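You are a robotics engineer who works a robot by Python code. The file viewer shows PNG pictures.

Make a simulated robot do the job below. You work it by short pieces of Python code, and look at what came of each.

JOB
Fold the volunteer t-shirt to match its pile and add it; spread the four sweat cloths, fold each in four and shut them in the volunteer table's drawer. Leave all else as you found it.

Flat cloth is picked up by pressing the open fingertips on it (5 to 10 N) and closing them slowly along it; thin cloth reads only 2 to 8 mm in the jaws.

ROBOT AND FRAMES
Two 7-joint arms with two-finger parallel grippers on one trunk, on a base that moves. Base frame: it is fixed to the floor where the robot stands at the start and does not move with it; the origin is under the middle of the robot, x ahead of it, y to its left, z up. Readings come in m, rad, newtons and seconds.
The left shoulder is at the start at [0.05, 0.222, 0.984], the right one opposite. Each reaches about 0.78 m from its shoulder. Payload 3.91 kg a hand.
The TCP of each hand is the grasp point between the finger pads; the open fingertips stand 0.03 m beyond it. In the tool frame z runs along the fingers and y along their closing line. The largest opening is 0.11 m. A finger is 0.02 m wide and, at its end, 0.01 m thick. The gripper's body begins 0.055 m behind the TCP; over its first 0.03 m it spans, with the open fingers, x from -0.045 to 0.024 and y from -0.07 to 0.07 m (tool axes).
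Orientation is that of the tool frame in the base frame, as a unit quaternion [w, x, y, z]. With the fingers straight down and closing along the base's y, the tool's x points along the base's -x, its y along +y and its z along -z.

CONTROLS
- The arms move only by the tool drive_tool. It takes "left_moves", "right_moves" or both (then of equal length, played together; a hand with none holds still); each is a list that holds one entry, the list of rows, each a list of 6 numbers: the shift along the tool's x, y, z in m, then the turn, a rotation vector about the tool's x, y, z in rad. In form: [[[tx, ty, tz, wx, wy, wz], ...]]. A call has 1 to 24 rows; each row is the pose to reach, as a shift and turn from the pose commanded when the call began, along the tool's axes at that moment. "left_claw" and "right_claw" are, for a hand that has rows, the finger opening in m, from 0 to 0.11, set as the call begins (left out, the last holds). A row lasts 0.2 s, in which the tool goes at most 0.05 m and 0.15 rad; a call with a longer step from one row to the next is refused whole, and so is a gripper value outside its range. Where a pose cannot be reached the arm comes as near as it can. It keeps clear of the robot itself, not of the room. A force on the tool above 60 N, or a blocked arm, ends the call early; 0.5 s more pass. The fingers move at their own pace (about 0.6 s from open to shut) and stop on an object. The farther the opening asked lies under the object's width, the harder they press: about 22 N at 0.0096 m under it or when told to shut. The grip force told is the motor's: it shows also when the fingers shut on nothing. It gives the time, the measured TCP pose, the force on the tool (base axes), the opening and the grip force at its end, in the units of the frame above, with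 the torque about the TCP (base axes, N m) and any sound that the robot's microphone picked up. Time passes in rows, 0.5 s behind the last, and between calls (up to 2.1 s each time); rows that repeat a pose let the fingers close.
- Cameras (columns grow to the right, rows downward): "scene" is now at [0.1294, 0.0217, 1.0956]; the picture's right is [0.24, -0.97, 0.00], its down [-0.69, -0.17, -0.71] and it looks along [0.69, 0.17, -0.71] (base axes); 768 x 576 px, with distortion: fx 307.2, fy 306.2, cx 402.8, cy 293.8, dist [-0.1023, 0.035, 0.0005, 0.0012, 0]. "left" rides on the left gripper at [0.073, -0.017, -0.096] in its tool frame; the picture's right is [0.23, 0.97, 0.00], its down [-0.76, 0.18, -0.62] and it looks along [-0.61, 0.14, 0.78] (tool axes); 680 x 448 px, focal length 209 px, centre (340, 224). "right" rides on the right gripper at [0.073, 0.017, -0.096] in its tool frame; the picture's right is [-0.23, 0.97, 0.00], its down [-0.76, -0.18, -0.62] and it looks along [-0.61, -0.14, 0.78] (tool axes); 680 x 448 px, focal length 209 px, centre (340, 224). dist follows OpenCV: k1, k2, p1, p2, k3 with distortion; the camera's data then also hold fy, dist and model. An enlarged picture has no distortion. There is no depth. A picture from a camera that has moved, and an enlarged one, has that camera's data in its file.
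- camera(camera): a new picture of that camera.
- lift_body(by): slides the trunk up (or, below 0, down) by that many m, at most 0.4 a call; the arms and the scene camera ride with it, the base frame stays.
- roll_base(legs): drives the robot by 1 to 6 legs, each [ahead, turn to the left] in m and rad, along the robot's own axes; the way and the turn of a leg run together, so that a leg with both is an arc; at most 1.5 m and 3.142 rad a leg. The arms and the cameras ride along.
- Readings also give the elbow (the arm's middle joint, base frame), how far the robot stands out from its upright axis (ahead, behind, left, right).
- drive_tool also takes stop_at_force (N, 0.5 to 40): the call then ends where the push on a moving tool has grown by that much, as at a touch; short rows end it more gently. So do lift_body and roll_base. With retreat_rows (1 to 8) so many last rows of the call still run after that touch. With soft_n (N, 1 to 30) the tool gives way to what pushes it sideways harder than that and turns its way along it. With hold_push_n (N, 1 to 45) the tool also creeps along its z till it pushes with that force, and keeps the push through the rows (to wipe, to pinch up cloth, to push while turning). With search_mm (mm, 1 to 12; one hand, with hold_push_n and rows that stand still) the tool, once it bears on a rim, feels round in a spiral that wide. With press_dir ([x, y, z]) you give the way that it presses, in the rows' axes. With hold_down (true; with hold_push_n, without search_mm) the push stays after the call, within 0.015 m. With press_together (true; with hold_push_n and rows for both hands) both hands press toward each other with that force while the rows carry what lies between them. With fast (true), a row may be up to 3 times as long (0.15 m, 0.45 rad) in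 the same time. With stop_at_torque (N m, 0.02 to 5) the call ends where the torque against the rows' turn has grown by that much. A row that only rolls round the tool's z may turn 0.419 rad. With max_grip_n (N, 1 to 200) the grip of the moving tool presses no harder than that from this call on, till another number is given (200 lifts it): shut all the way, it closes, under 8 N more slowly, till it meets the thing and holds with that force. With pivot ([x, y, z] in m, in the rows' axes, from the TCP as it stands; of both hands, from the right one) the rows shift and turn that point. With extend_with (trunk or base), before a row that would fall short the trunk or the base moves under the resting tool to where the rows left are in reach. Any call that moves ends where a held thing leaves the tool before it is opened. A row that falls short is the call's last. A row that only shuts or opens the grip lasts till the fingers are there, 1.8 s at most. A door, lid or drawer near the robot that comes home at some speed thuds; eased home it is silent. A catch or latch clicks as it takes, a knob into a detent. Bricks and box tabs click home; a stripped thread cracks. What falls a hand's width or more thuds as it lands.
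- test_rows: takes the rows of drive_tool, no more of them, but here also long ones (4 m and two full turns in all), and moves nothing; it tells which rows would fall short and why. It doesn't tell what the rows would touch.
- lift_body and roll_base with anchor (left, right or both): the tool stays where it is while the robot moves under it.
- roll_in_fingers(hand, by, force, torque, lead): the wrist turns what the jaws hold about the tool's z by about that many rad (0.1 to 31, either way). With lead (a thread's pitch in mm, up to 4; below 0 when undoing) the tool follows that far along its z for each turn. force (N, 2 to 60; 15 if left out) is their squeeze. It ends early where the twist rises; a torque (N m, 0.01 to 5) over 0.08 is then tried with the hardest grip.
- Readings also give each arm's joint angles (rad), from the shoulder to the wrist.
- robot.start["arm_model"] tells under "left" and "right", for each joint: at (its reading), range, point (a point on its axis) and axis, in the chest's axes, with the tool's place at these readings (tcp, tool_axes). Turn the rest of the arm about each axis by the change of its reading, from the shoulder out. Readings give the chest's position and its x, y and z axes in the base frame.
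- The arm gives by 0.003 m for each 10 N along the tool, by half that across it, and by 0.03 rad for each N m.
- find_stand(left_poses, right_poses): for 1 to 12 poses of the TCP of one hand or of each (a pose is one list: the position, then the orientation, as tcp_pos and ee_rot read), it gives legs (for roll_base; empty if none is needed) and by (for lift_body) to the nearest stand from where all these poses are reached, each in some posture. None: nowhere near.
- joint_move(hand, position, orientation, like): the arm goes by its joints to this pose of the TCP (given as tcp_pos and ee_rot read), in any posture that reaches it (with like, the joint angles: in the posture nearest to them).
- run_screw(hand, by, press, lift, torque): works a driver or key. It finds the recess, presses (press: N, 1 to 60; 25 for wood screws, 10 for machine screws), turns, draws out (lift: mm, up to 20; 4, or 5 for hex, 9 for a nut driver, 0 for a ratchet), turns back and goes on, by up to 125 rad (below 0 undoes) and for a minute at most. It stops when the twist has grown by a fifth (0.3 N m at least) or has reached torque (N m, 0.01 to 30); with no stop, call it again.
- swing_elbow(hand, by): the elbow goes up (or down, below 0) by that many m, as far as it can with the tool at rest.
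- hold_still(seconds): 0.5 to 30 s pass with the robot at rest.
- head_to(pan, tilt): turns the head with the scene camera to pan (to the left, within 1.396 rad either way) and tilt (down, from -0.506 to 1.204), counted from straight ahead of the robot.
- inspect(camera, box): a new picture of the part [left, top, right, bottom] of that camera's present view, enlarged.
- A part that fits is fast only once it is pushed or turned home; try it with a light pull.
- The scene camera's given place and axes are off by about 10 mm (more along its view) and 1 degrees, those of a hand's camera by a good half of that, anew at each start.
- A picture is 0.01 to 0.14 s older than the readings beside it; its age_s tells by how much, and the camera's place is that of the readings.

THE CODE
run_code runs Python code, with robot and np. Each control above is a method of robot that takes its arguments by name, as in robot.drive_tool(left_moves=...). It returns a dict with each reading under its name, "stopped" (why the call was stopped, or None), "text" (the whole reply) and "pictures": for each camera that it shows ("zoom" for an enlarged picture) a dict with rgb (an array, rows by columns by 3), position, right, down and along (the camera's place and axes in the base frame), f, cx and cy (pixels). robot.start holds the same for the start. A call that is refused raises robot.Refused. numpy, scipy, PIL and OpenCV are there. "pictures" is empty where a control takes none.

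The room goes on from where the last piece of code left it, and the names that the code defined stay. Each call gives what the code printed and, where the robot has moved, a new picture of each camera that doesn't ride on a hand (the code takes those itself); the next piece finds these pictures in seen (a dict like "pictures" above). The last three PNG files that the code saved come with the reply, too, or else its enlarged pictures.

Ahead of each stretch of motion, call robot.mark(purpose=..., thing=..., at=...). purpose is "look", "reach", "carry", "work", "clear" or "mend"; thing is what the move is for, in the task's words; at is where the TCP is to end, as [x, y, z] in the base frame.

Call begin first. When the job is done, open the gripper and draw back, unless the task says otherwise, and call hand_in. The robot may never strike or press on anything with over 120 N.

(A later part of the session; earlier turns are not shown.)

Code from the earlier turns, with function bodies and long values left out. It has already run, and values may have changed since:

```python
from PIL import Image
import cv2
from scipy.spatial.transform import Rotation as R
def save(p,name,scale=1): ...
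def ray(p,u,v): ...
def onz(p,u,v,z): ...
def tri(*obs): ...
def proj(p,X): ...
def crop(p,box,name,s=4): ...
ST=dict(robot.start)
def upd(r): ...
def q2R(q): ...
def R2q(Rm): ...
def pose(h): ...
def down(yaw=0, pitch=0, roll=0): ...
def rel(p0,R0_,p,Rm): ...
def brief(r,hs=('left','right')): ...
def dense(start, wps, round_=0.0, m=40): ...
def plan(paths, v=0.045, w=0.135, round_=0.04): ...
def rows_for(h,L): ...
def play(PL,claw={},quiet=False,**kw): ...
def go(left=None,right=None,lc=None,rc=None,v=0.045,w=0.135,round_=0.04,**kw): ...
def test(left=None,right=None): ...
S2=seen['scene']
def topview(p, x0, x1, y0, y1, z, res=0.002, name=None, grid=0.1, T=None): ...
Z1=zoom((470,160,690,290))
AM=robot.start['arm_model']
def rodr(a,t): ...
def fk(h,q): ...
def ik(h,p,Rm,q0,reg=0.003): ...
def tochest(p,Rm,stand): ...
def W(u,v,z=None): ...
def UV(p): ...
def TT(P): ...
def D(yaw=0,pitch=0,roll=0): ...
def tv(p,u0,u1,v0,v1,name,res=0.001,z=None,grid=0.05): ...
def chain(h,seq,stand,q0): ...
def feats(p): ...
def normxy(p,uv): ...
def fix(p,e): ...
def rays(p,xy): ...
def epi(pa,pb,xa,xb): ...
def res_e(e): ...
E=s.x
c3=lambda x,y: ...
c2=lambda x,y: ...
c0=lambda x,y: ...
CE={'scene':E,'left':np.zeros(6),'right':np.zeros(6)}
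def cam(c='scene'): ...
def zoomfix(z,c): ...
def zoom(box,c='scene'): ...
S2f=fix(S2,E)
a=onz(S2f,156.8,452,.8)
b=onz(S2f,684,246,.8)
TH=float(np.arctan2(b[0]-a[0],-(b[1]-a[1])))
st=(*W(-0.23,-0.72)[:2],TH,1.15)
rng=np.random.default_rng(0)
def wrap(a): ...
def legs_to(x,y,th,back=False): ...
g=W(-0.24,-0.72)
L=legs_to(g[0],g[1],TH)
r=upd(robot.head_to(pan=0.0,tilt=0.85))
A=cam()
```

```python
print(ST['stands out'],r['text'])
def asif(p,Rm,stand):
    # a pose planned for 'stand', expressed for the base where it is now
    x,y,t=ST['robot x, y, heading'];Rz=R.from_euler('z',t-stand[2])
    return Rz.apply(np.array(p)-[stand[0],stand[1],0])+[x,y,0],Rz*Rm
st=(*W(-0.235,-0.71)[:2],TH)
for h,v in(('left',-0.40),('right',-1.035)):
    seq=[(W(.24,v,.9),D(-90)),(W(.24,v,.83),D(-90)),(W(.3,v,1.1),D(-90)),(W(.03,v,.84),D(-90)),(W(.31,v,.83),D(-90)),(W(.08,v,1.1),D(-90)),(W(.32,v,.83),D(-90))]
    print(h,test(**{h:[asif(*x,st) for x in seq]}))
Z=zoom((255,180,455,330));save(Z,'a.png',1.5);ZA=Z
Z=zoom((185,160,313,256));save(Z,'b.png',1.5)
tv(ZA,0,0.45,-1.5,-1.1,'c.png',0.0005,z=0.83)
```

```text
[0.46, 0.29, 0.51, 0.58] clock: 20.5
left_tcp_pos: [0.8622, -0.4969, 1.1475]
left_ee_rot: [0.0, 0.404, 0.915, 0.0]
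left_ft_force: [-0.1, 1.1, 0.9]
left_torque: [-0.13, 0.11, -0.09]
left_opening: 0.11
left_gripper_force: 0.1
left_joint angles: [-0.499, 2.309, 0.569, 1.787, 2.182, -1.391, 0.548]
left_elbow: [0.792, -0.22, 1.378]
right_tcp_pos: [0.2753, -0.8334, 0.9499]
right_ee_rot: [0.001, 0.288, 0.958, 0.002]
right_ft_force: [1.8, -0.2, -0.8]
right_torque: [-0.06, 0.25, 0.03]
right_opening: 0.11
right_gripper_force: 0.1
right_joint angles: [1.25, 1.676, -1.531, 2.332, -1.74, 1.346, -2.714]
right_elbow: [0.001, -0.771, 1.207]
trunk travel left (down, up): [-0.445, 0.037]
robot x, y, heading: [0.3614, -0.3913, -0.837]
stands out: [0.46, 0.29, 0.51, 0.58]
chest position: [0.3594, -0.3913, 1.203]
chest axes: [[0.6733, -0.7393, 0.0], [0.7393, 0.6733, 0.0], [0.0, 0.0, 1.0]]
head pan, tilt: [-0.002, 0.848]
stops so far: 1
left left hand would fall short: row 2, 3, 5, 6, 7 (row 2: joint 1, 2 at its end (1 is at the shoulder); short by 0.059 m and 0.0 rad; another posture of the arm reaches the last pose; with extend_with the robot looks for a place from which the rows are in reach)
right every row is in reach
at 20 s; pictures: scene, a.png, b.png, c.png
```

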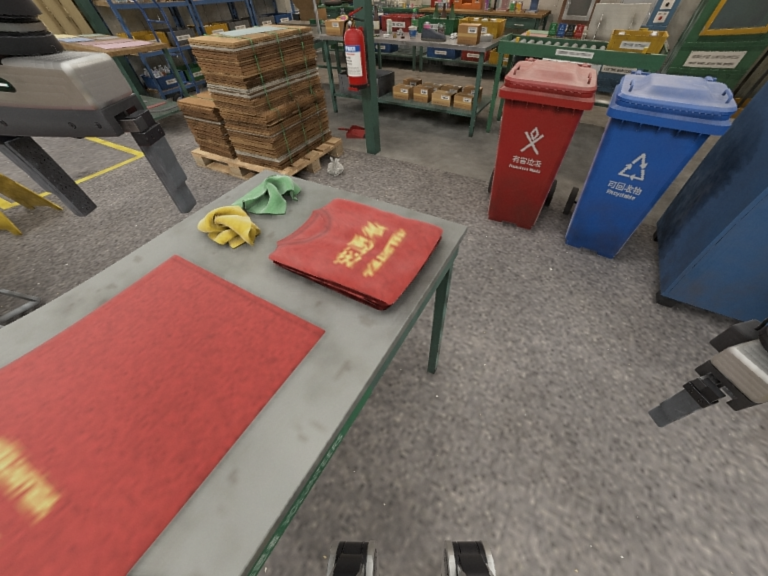

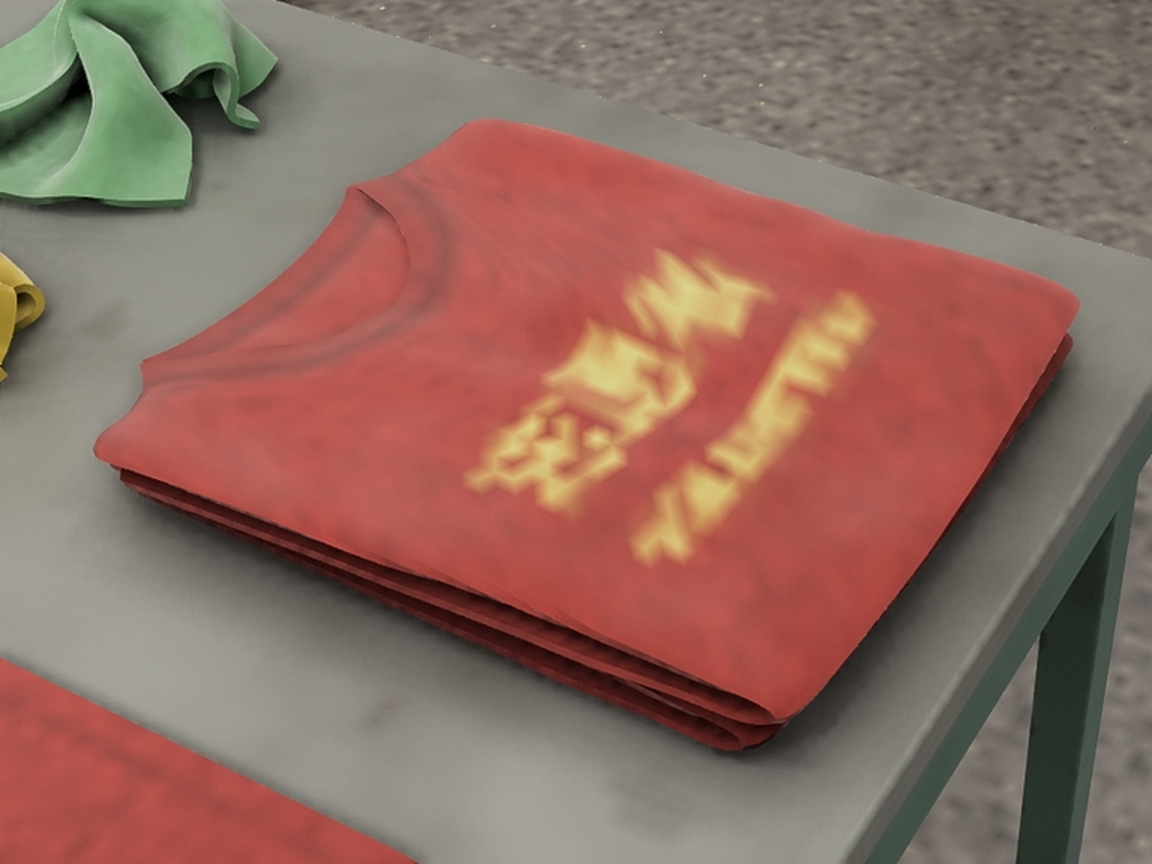

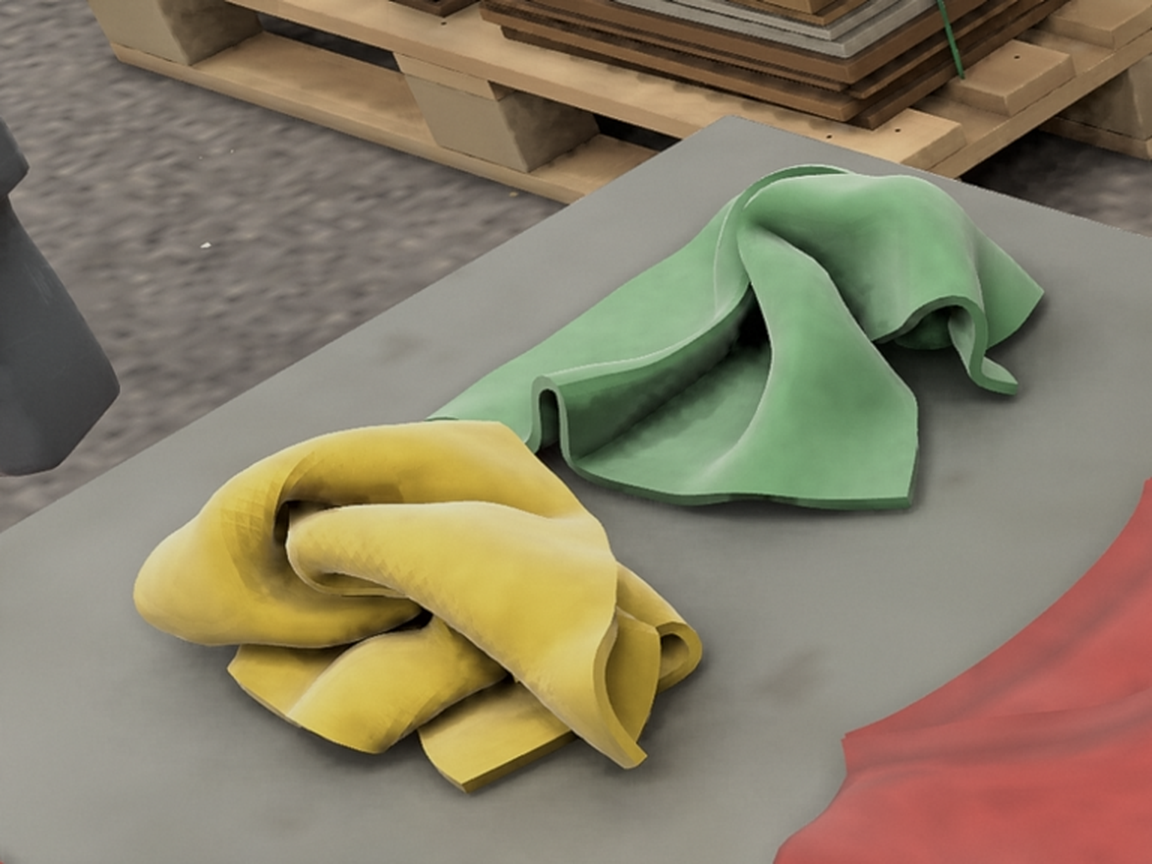

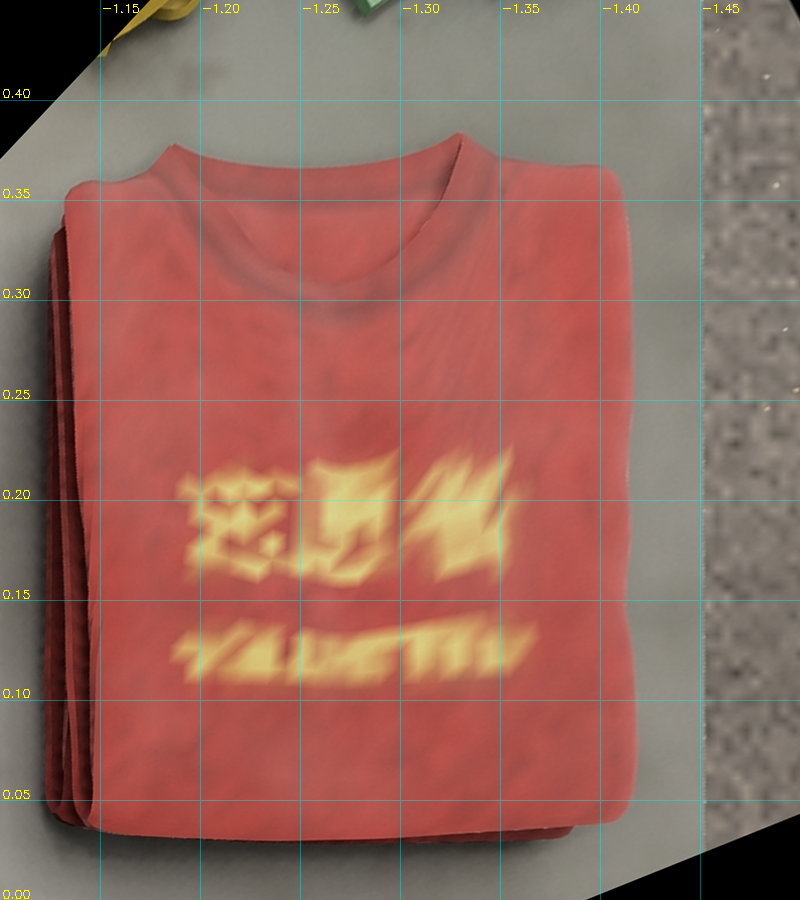

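```python
Af=A
for k,(a,b) in {'colL':((530+675/8.47,175+578/8.47),None)}.items(): pass
zb=lambda x,y:(255+x/5.76-.5,180+y/5.76-.5)
Z1f=fix(Z1,E)
for k,a,b in[('collarL',(224,245),(143,362)),('collarR',(318,219),(348,189)),('nearL',(478,401),(783,720)),('nearR',(666,329),(1078,300))]:
    x,e=tri((Z1f,*a),(ZA,b[0]/1.5,b[1]/1.5));print(k,UV(x),x[2],e)
p,Rm=asif(W(.2,-0.40,1.0),D(-90),st)
stand=(*ST['robot x, y, heading'],ST['chest position'][2])
q,e1,e2=ik('left',*tochest(p,Rm,stand),[1.3,0.9,-1.5,1.6,1.6,-1.4,-1.2]);print(q,e1,e2,fk('left',q)[2][3])
robot.mark(purpose='reach',thing='volunteer t-shirt',at=list(map(float,p)))
r=upd(robot.joint_move(hand='left',position=list(map(float,p)),orientation=list(map(float,R2q(Rm))),like=list(map(float,q))));brief(r)
save(cam('left'),'a.png',2)
```

```text
collarL [ 0.3881 -1.1933] 0.8204215857355519 [4.506803214404381e-06, 4.506803213962457e-06]
collarR [ 0.3827 -1.3293] 0.8280485452287707 [0.0012655230960642394, 0.001265523096064645]
nearL [ 0.0393 -1.1442] 0.8289903783828747 [0.0012784564966516112, 0.0012784564966514189]
nearR [ 0.0392 -1.402 ] 0.835750043573457 [0.00045339925911270693, 0.00045339925911272444]
[ 1.449   1.1035 -1.4595  1.8015  1.518  -1.5856 -0.8763] 2.0074563534406976e-05 0.00012206012292872038 [ 0.2009  0.479  -0.0162]
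t 24.7 stopped: None | base [0.3615, -0.3913, -0.837] chest z 1.2027
  left [ 0.8828 -0.5072  1.0002] F [0.2, 0.4, 1.2] open 0.11 grip 0.0 q [1.407, 1.089, -1.401, 1.789, 1.499, -1.611, -0.883]
  right [ 0.2754 -0.8333  0.95  ] F [1.0, 0.4, -0.6] open 0.11 grip 0.2 q [1.25, 1.676, -1.531, 2.332, -1.738, 1.346, -2.714]
  # stops so far: 1
at 25 s; pictures: scene, a.png
```

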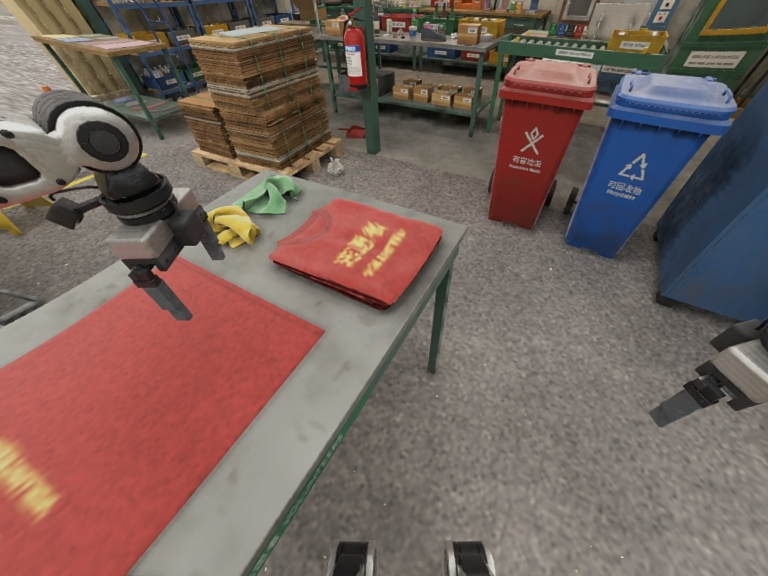

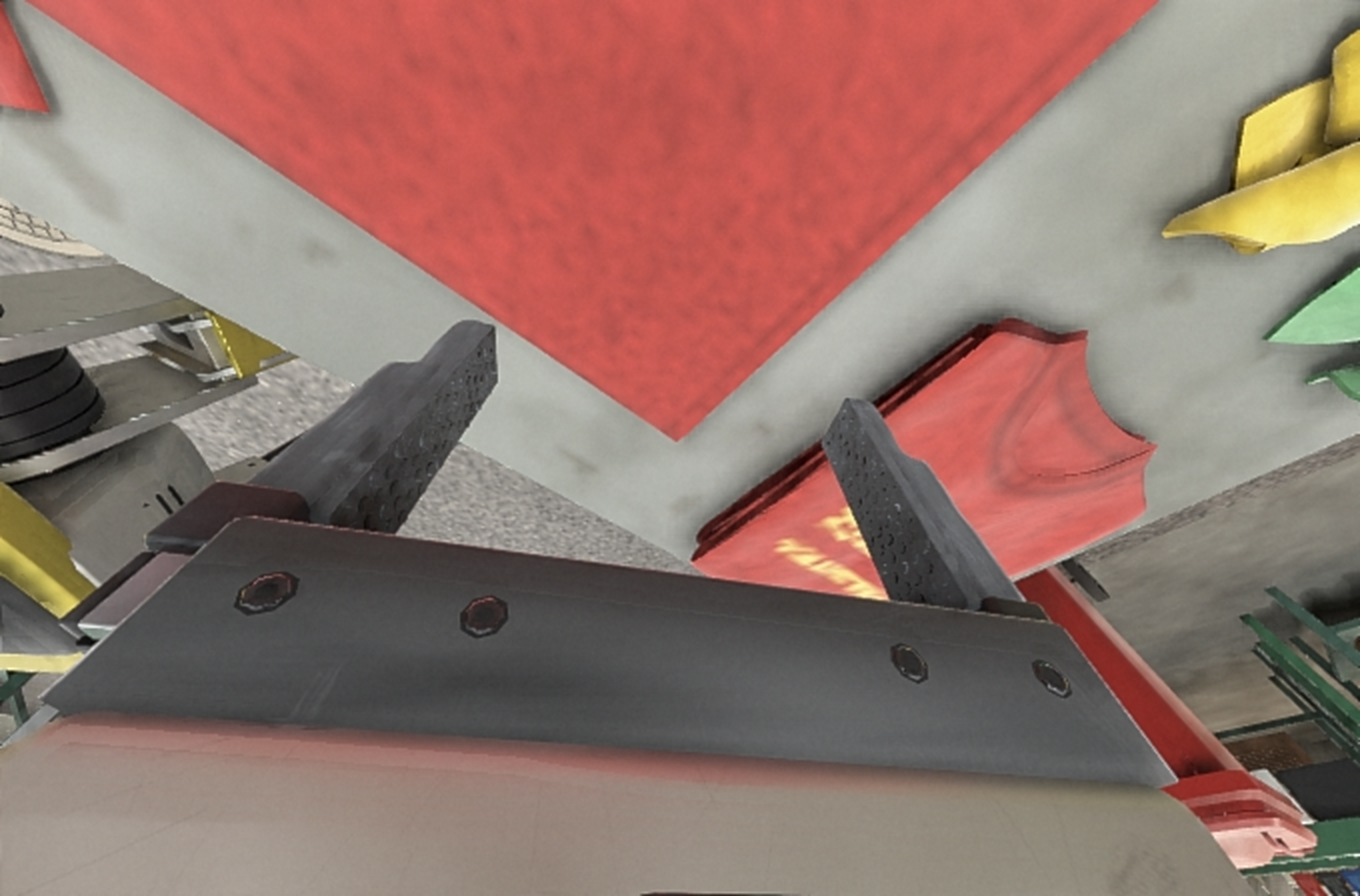

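```python
Z=zoom((0,70,240,330),'left');im=Image.fromarray(Z['rgb']).resize((Z['rgb'].shape[1]*2,Z['rgb'].shape[0]*2),Image.LANCZOS)
a=np.array(im);x,y,t=ST['robot x, y, heading']
def B(ax,ay,z): return [x+np.cos(t)*ax-np.sin(t)*ay,y+np.sin(t)*ax+np.cos(t)*ay,z]
for z,col in((0.78,(255,0,0)),(1.0,(0,255,0))):
  for ax in(-.2,-.1,0,.1,.2):
    for ay in(0.1,0.2):
        u,v=proj(Z,B(ax,ay,z))[0]*2
        if 0<u<a.shape[1] and 0<v<a.shape[0]:
            cv2.circle(a,(int(u),int(v)),4,col,-1);cv2.putText(a,f'{ax},{ay}',(int(u)+5,int(v)),0,.5,col,1)
Image.fromarray(a).save('a.png')
```

```text
at 25 s; pictures: a.png
```

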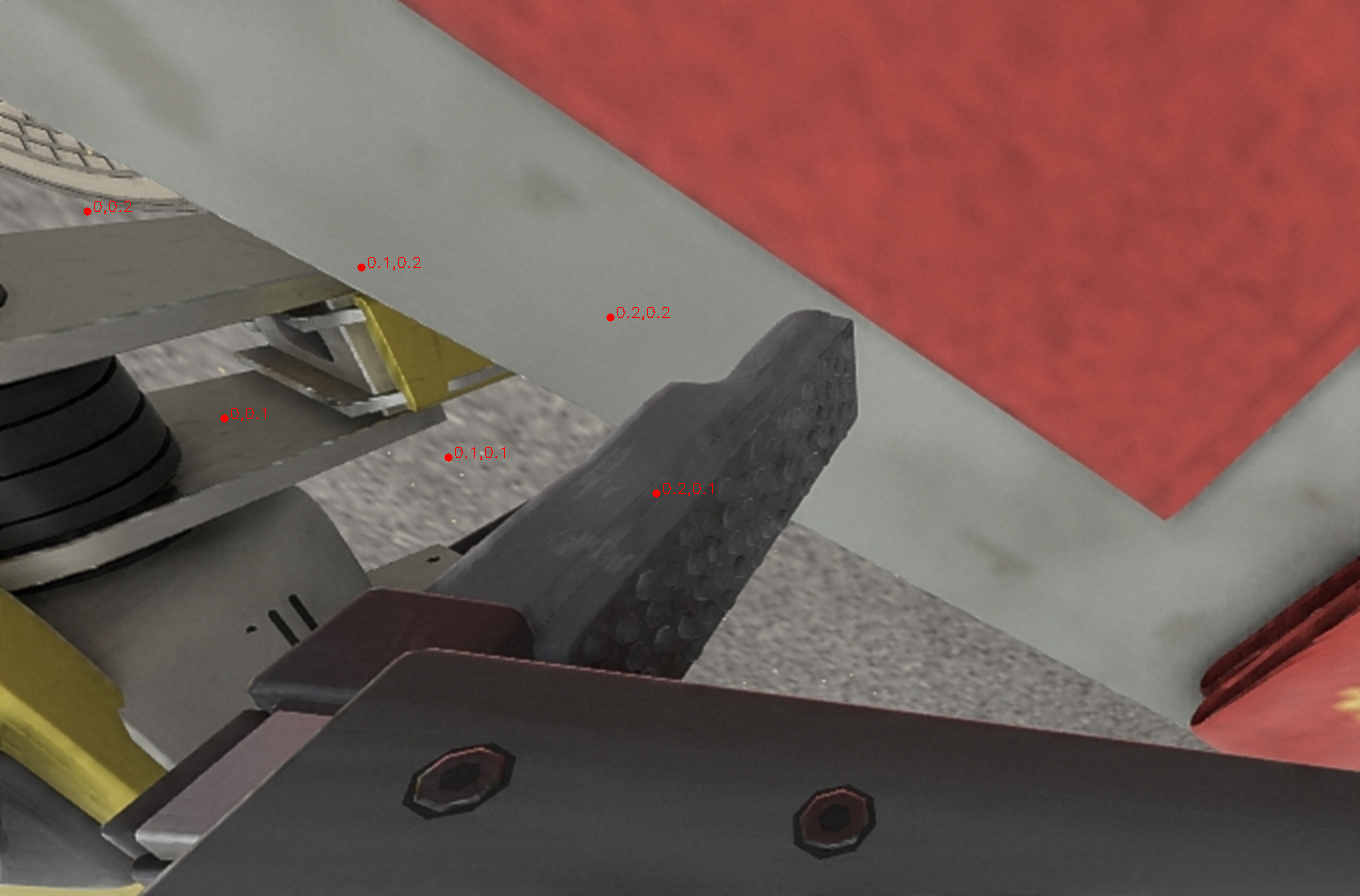

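```python
robot.mark(purpose='reach',thing='volunteer t-shirt',at=list(map(float,W(0.24,-0.40,0.83))))
r=upd(robot.roll_base(legs=[[0,float(TH-ST['robot x, y, heading'][2])]]));brief(r);print(UV(np.array(ST['robot x, y, heading'][:2])))
A=cam();tv(A,-0.1,0.85,-1.6,0.1,'a.png',0.0012,grid=.1)
save(cam('left'),'b.png',1.5);save(cam('right'),'c.png',1.5)
```

```text
t 27.7 stopped: stopped in leg 1: the robot was blocked (the scanner: something stands in the base's way); the commanded pose is now the measured one | base [0.356, -0.3903, -0.736] chest z 1.2027
  left [ 0.8913 -0.4567  1.    ] F [0.1, 0.5, 1.2] open 0.11 grip 0.0 q [1.405, 1.091, -1.401, 1.791, 1.499, -1.609, -0.881]
  right [ 0.3177 -0.8394  0.9499] F [1.1, 0.5, -0.7] open 0.11 grip 0.1 q [1.25, 1.676, -1.531, 2.332, -1.738, 1.346, -2.714]
  # stops so far: 2
  # stopped in leg 1: the robot was blocked (the scanner: something stands in the base's way); the commanded pose is now the measured one
[-0.2397 -0.7071]
at 28 s; pictures: scene, a.png, b.png, c.png
```

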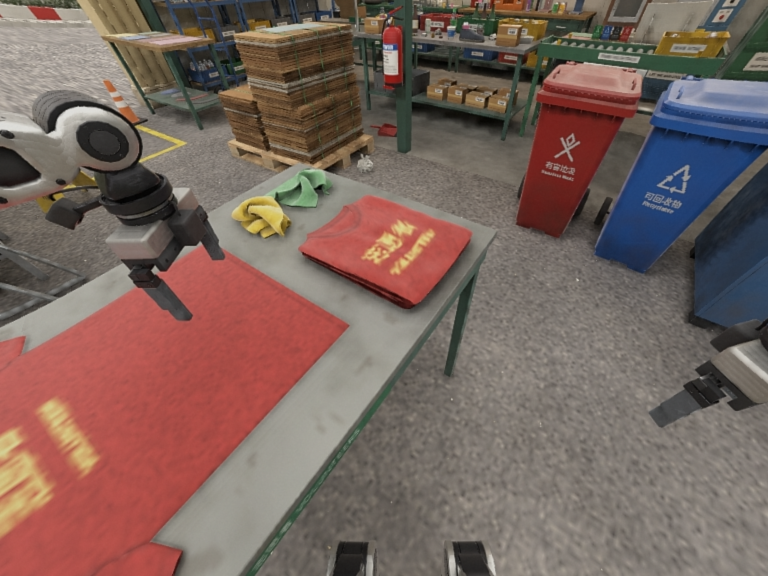

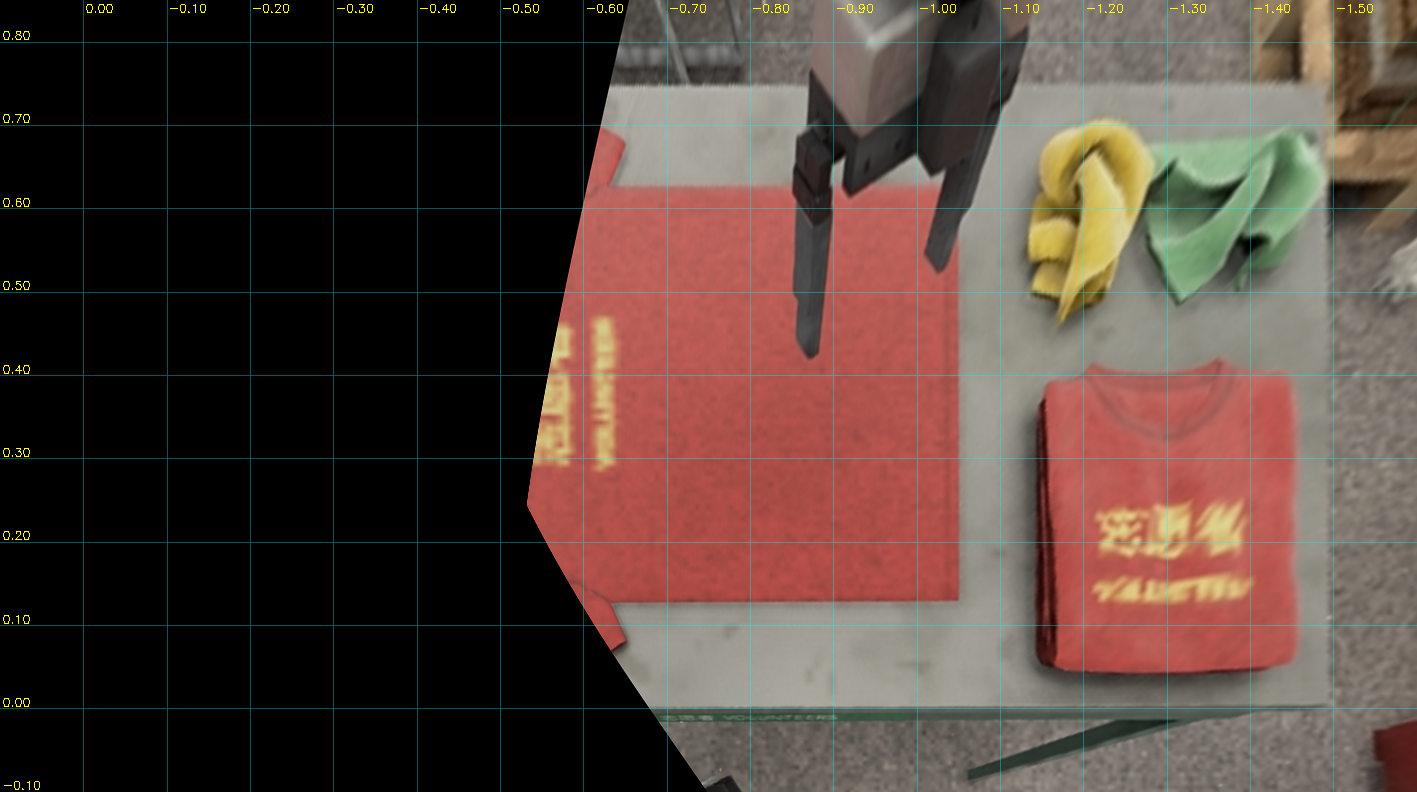

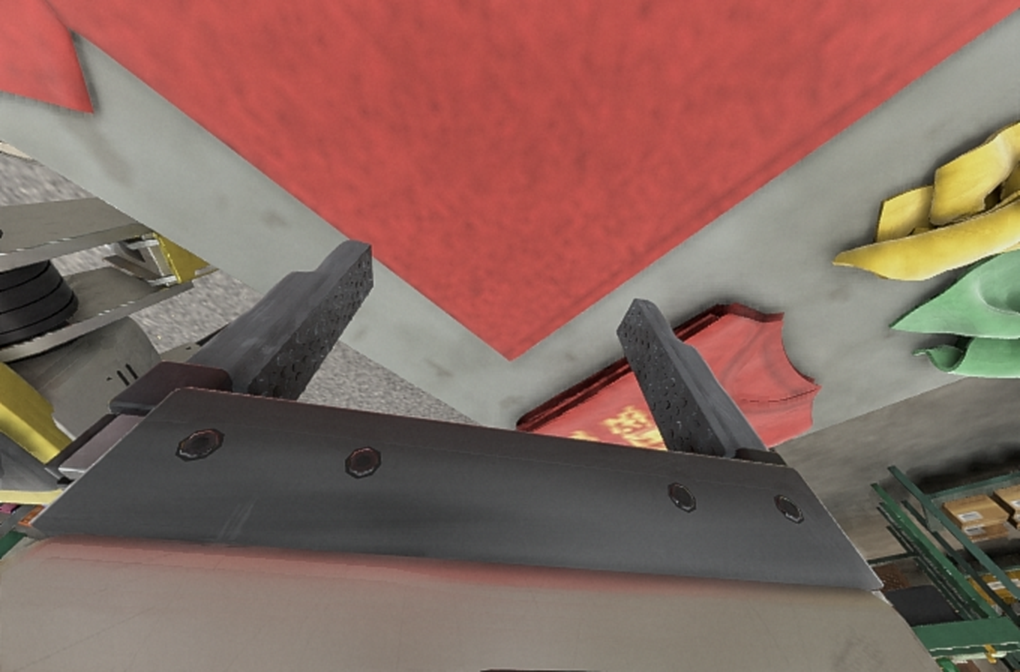

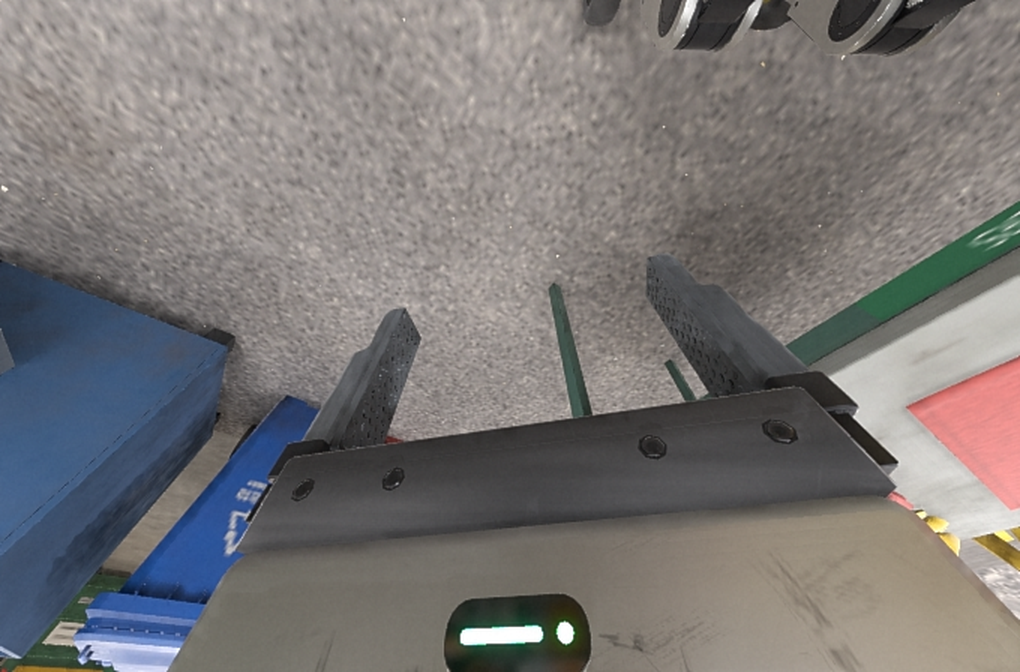

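```python
def after(legs):
    x,y,t=ST['robot x, y, heading']
    for d,a in legs:
        if abs(a)<1e-6: x+=d*np.cos(t);y+=d*np.sin(t)
        else: c=d*np.sin(a/2)/(a/2);x+=c*np.cos(t+a/2);y+=c*np.sin(t+a/2)
        t+=a
    return np.r_[UV(np.array([x,y])),wrap(t-TH)]
def PQ(p,Rm): return list(map(float,p))+list(map(float,R2q(Rm)))
for u in(0.24,0.3,0.35,0.4,0.45,0.55):
    r=robot.find_stand(left_poses=[PQ(W(u,-0.4,.83),D(-90))],right_poses=[PQ(W(u,-1.035,.83),D(-90))])
    print(u,r['text'].replace('\n',' | '), after(r['legs']) if r.get('legs') is not None else None)
```

```text
0.24 legs: [[0.0, 1.047]] | by: -0.1 [-0.2397 -0.7071  0.0692]
0.3 legs: [[0.0, -1.571], [-0.075, 0.0], [0.0, 2.618]] | by: -0.1 [-0.1775 -0.6652  0.0692]
0.35 legs: [[0.0, 0.785], [0.1061, 0.0], [0.0, 0.262]] | by: -0.1 [-0.1356 -0.7274  0.0692]
0.4 legs: [[0.0, 0.785], [0.1061, 0.0], [0.0, 0.262]] | by: -0.2 [-0.1356 -0.7274  0.0692]
0.45 legs: None | by: None None
0.55 legs: None | by: None None
at 28 s; pictures: scene
```

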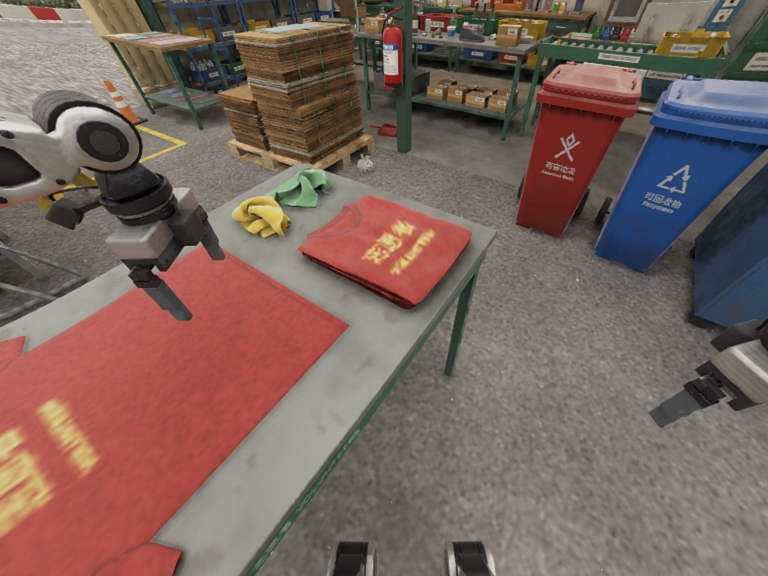

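```python
Rr=cam('right');A=cam()
Za=zoom((300,500,520,576));Zb=zoom((370,0,680,70),'right');save(Za,'a.png',1.5);save(Zb,'b.png',1.5)
x,y,t=ST['robot x, y, heading']
def toB(p): return R.from_euler('z',-t).apply(np.array(p)-[x,y,0])
for a,b in(((470,544),(465,30)),((352,544),(590,30))):
    X,e=tri((A,*a),(Rr,*b));print(toB(X),e)
```

```text
[ 0.1483 -0.122   0.5074] [0.004789563583123976, 0.004789563583123993]
[0.1463 0.1198 0.5038] [0.002078725093167444, 0.0020787250931672075]
at 28 s; pictures: a.png, b.png
```

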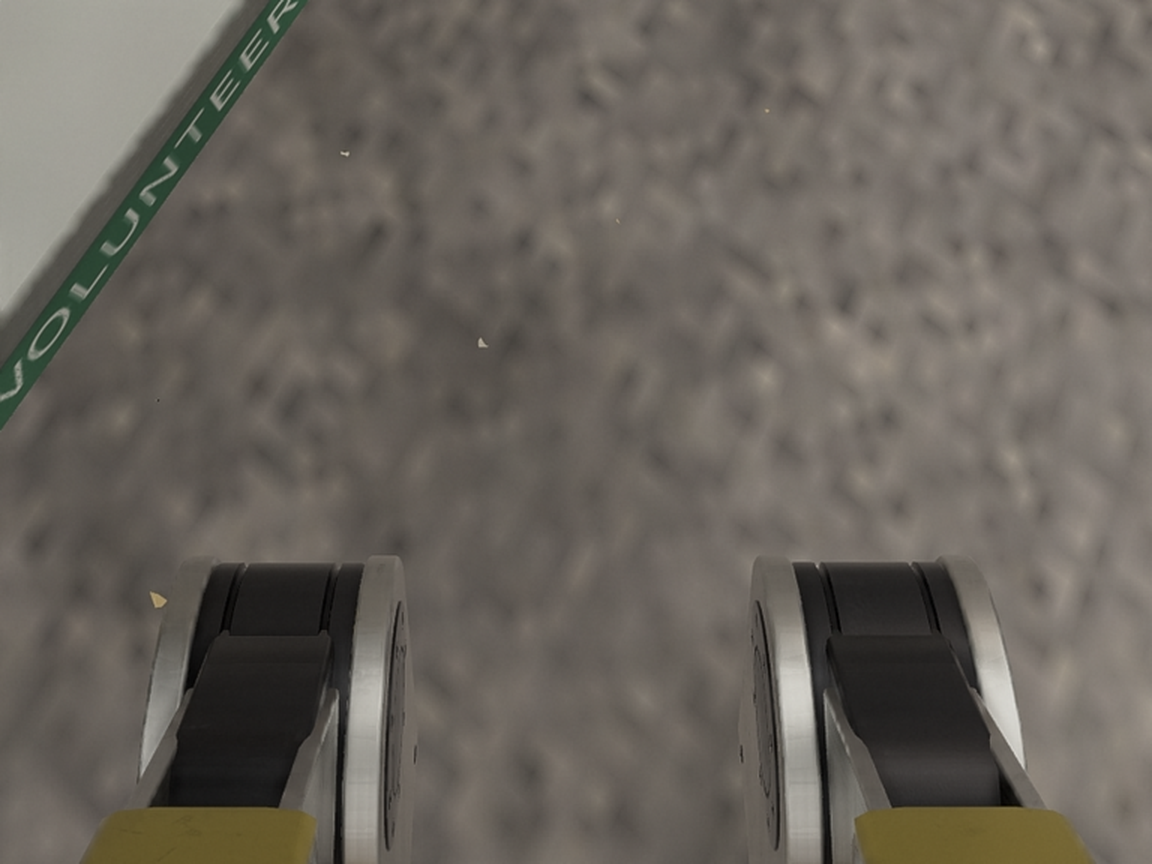

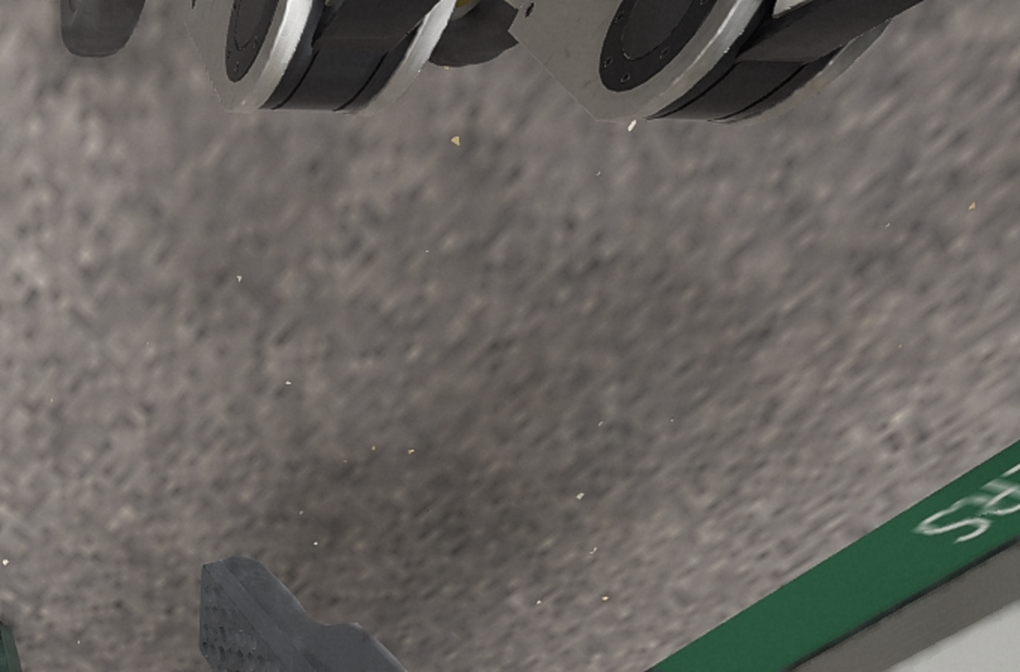

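```python
L=[[-0.055,0],[0,float(TH-ST['robot x, y, heading'][2])],[0.035,0]];print(after(L))
robot.mark(purpose='reach',thing='volunteer t-shirt',at=list(map(float,W(0.24,-0.40,0.83))))
r=upd(robot.roll_base(legs=L));brief(r);print(after([]))
A=cam();tv(A,-0.1,0.85,-1.6,0.1,'a.png',0.0012,grid=.1)
```

```text
[-0.2355 -0.6615  0.    ]
t 31.8 stopped: None | base [0.3529, -0.3481, 0.24] chest z 1.2026
  left [0.7059 0.0562 0.9995] F [-0.4, -0.9, -1.3] open 0.11 grip 0.0 q [1.403, 1.091, -1.4, 1.792, 1.499, -1.609, -0.88]
  right [ 0.6994 -0.6329  0.9497] F [-0.3, 0.9, -0.1] open 0.11 grip 0.1 q [1.25, 1.676, -1.529, 2.332, -1.738, 1.346, -2.714]
  # stops so far: 2
[-0.2327 -0.6654 -0.0018]
at 32 s; pictures: scene, a.png
```

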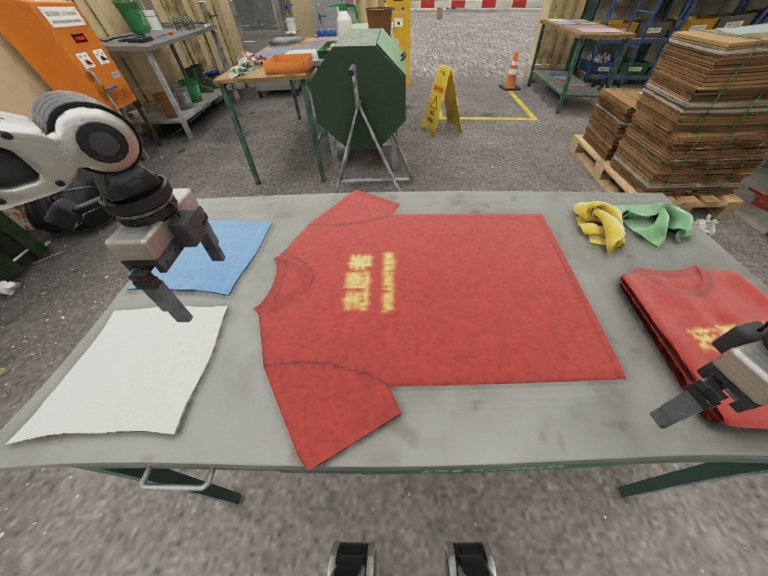

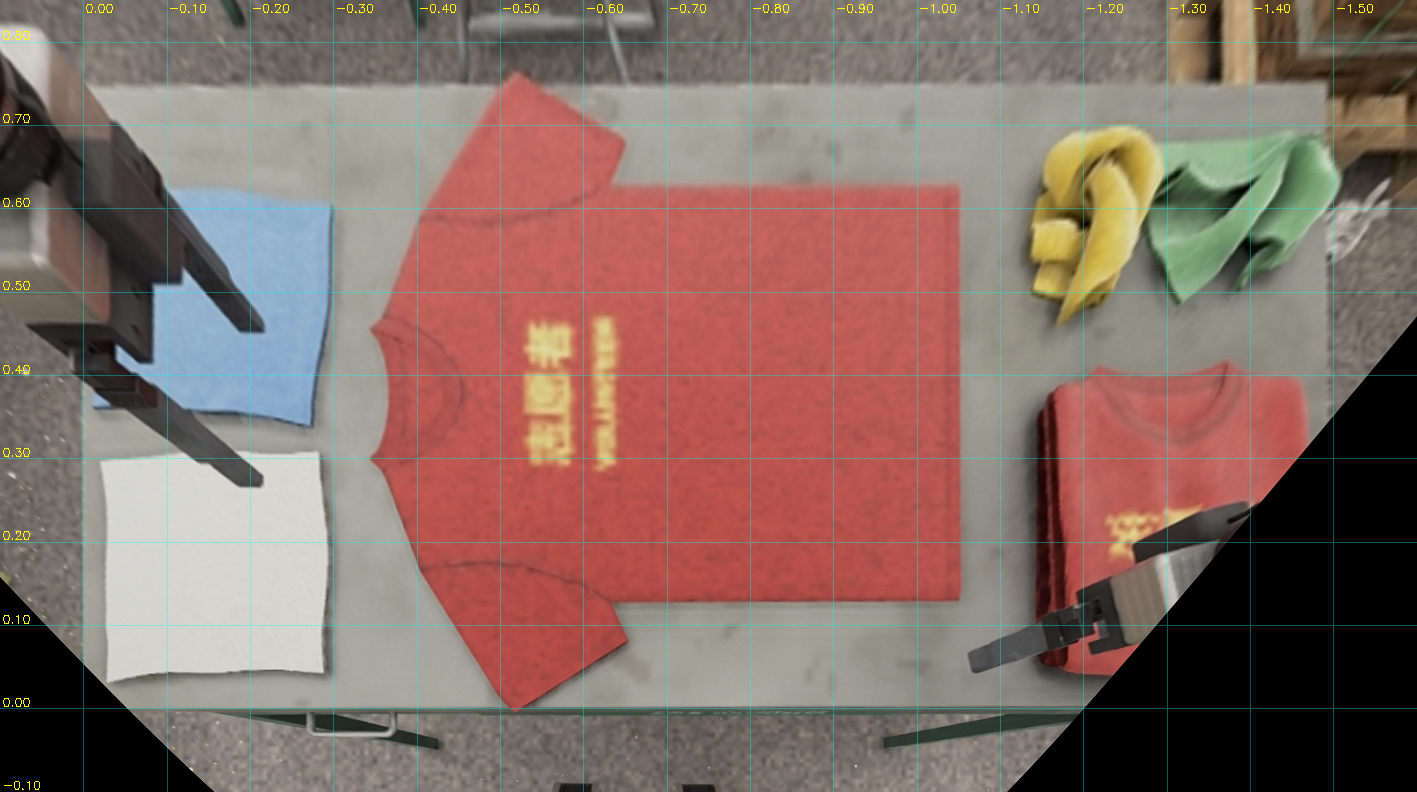

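```python
for h,v in(('left',-0.396),('right',-1.032)):
    seq=[(W(.238,v,.9),D(-90)),(W(.238,v,.828),D(-90)),(W(.3,v,1.1),D(-90)),(W(.03,v,.84),D(-90)),(W(.31,v,.828),D(-90)),(W(.08,v,1.1),D(-90)),(W(.33,v,.83),D(-90))]
    print(h,test(**{h:seq}))
def mark(purpose,thing,at): robot.mark(purpose=purpose,thing=thing,at=[float(x) for x in at])
mark('reach','volunteer t-shirt',W(.238,-0.396,.83))
r=go(left=[(W(.238,-0.396,.90),D(-90)),(W(.238,-0.396,.845),D(-90))],right=[(W(.238,-1.032,.90),D(-90)),(W(.238,-1.032,.845),D(-90))],lc=0.05,rc=0.05)
def hands(s=1.5):
    global HL,HR
    HL=cam('left');HR=cam('right')
    im=np.vstack([HL['rgb'],HR['rgb']]);Image.fromarray(im).resize((int(680*s),int(896*s)),Image.LANCZOS).save('h.png')
hands()
```

```text
left every row is in reach
right every row is in reach
t 35.3 stopped: None | base [0.3531, -0.3481, 0.24] chest z 1.2028
  left [0.7447 0.0257 0.8448] F [0.9, 0.4, 2.5] open 0.0503 grip 0.1 q [1.138, 0.845, -1.496, 1.511, 1.293, -1.309, -0.873]
  right [ 0.8976 -0.5913  0.8451] F [-0.9, 0.4, 1.1] open 0.0499 grip 0.1 q [1.161, 0.979, -1.52, 1.379, -1.749, 1.248, -1.157]
  # left joints allow a turn about the tool's z of: [2.094, -4.014]
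  # right joints allow a turn about the tool's z of: [4.189, -1.745]
  # stops so far: 2
at 35 s; pictures: scene, h.png
```

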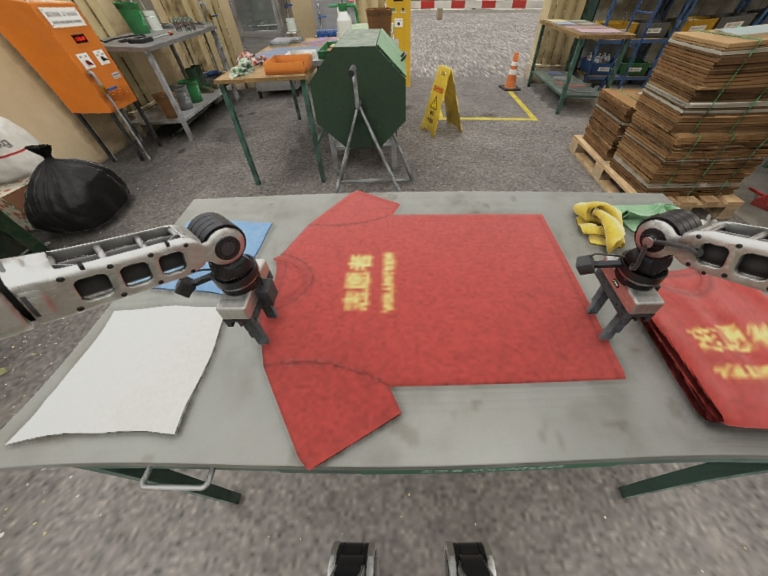

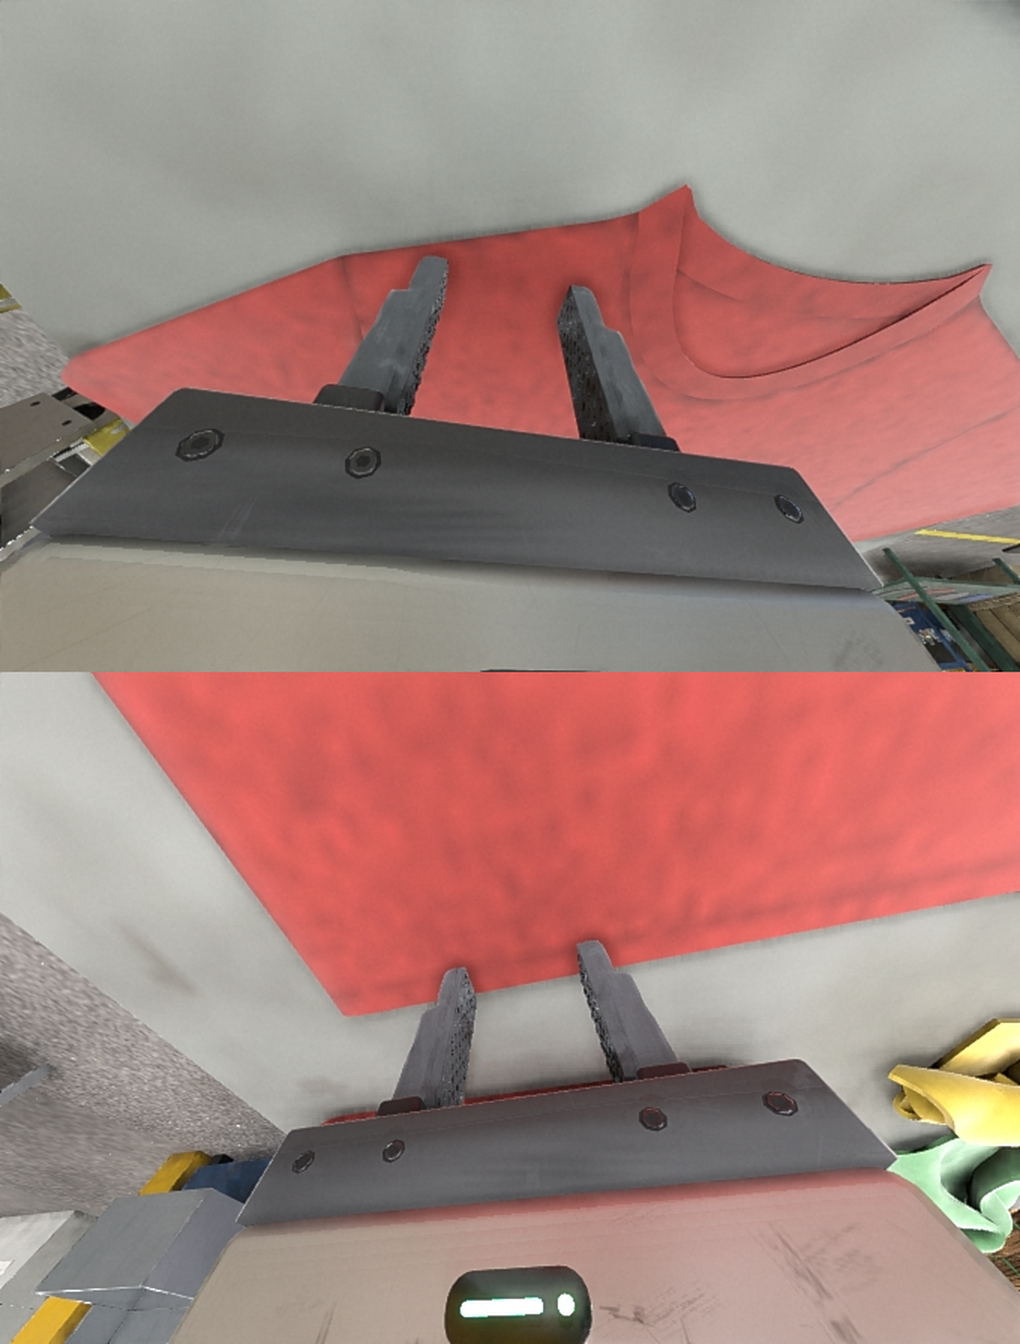

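```python
print(UV(onz(HL,688/1.5,186/1.5,.802)),UV(onz(HL,341/1.5,256/1.5,.802)),UV(onz(HR,345/1.5,344/1.5,.801)),UV(onz(HR,900/1.5,(912-672)/1.5,.801)))
def press(paths,n=5,f=7,**kw):
    # rows: go to the given pose (small shift), then stand still, with the push held
    PL=plan(paths,v=0.02)
    for h in PL: PL[h]=PL[h]+[PL[h][-1]]*n
    return play(PL,hold_push_n=f,**kw)
r=press({'left':[(W(.238,-0.402,.838),D(-90))],'right':[(W(.238,-1.032,.838),D(-90))]},n=6)
hands()
```

```text
[ 0.2982 -0.3386] [ 0.1569 -0.4026] [ 0.1347 -1.0528] [ 0.4169 -1.0532]
t 37.0 stopped: None | base [0.3531, -0.3481, 0.24] chest z 1.2027
  left [0.7466 0.0203 0.833 ] F [1.3, 0.3, 4.0] open 0.0503 grip 0.0 q [1.117, 0.822, -1.497, 1.487, 1.285, -1.283, -0.873]
  right [ 0.8978 -0.5916  0.8328] F [-0.1, 0.3, 6.7] open 0.0499 grip 0.0 q [1.136, 0.967, -1.52, 1.351, -1.749, 1.216, -1.162]
  # left joints allow a turn about the tool's z of: [2.094, -4.014]
  # right joints allow a turn about the tool's z of: [4.189, -1.745]
  # stops so far: 2
at 37 s; pictures: scene, h.png
```

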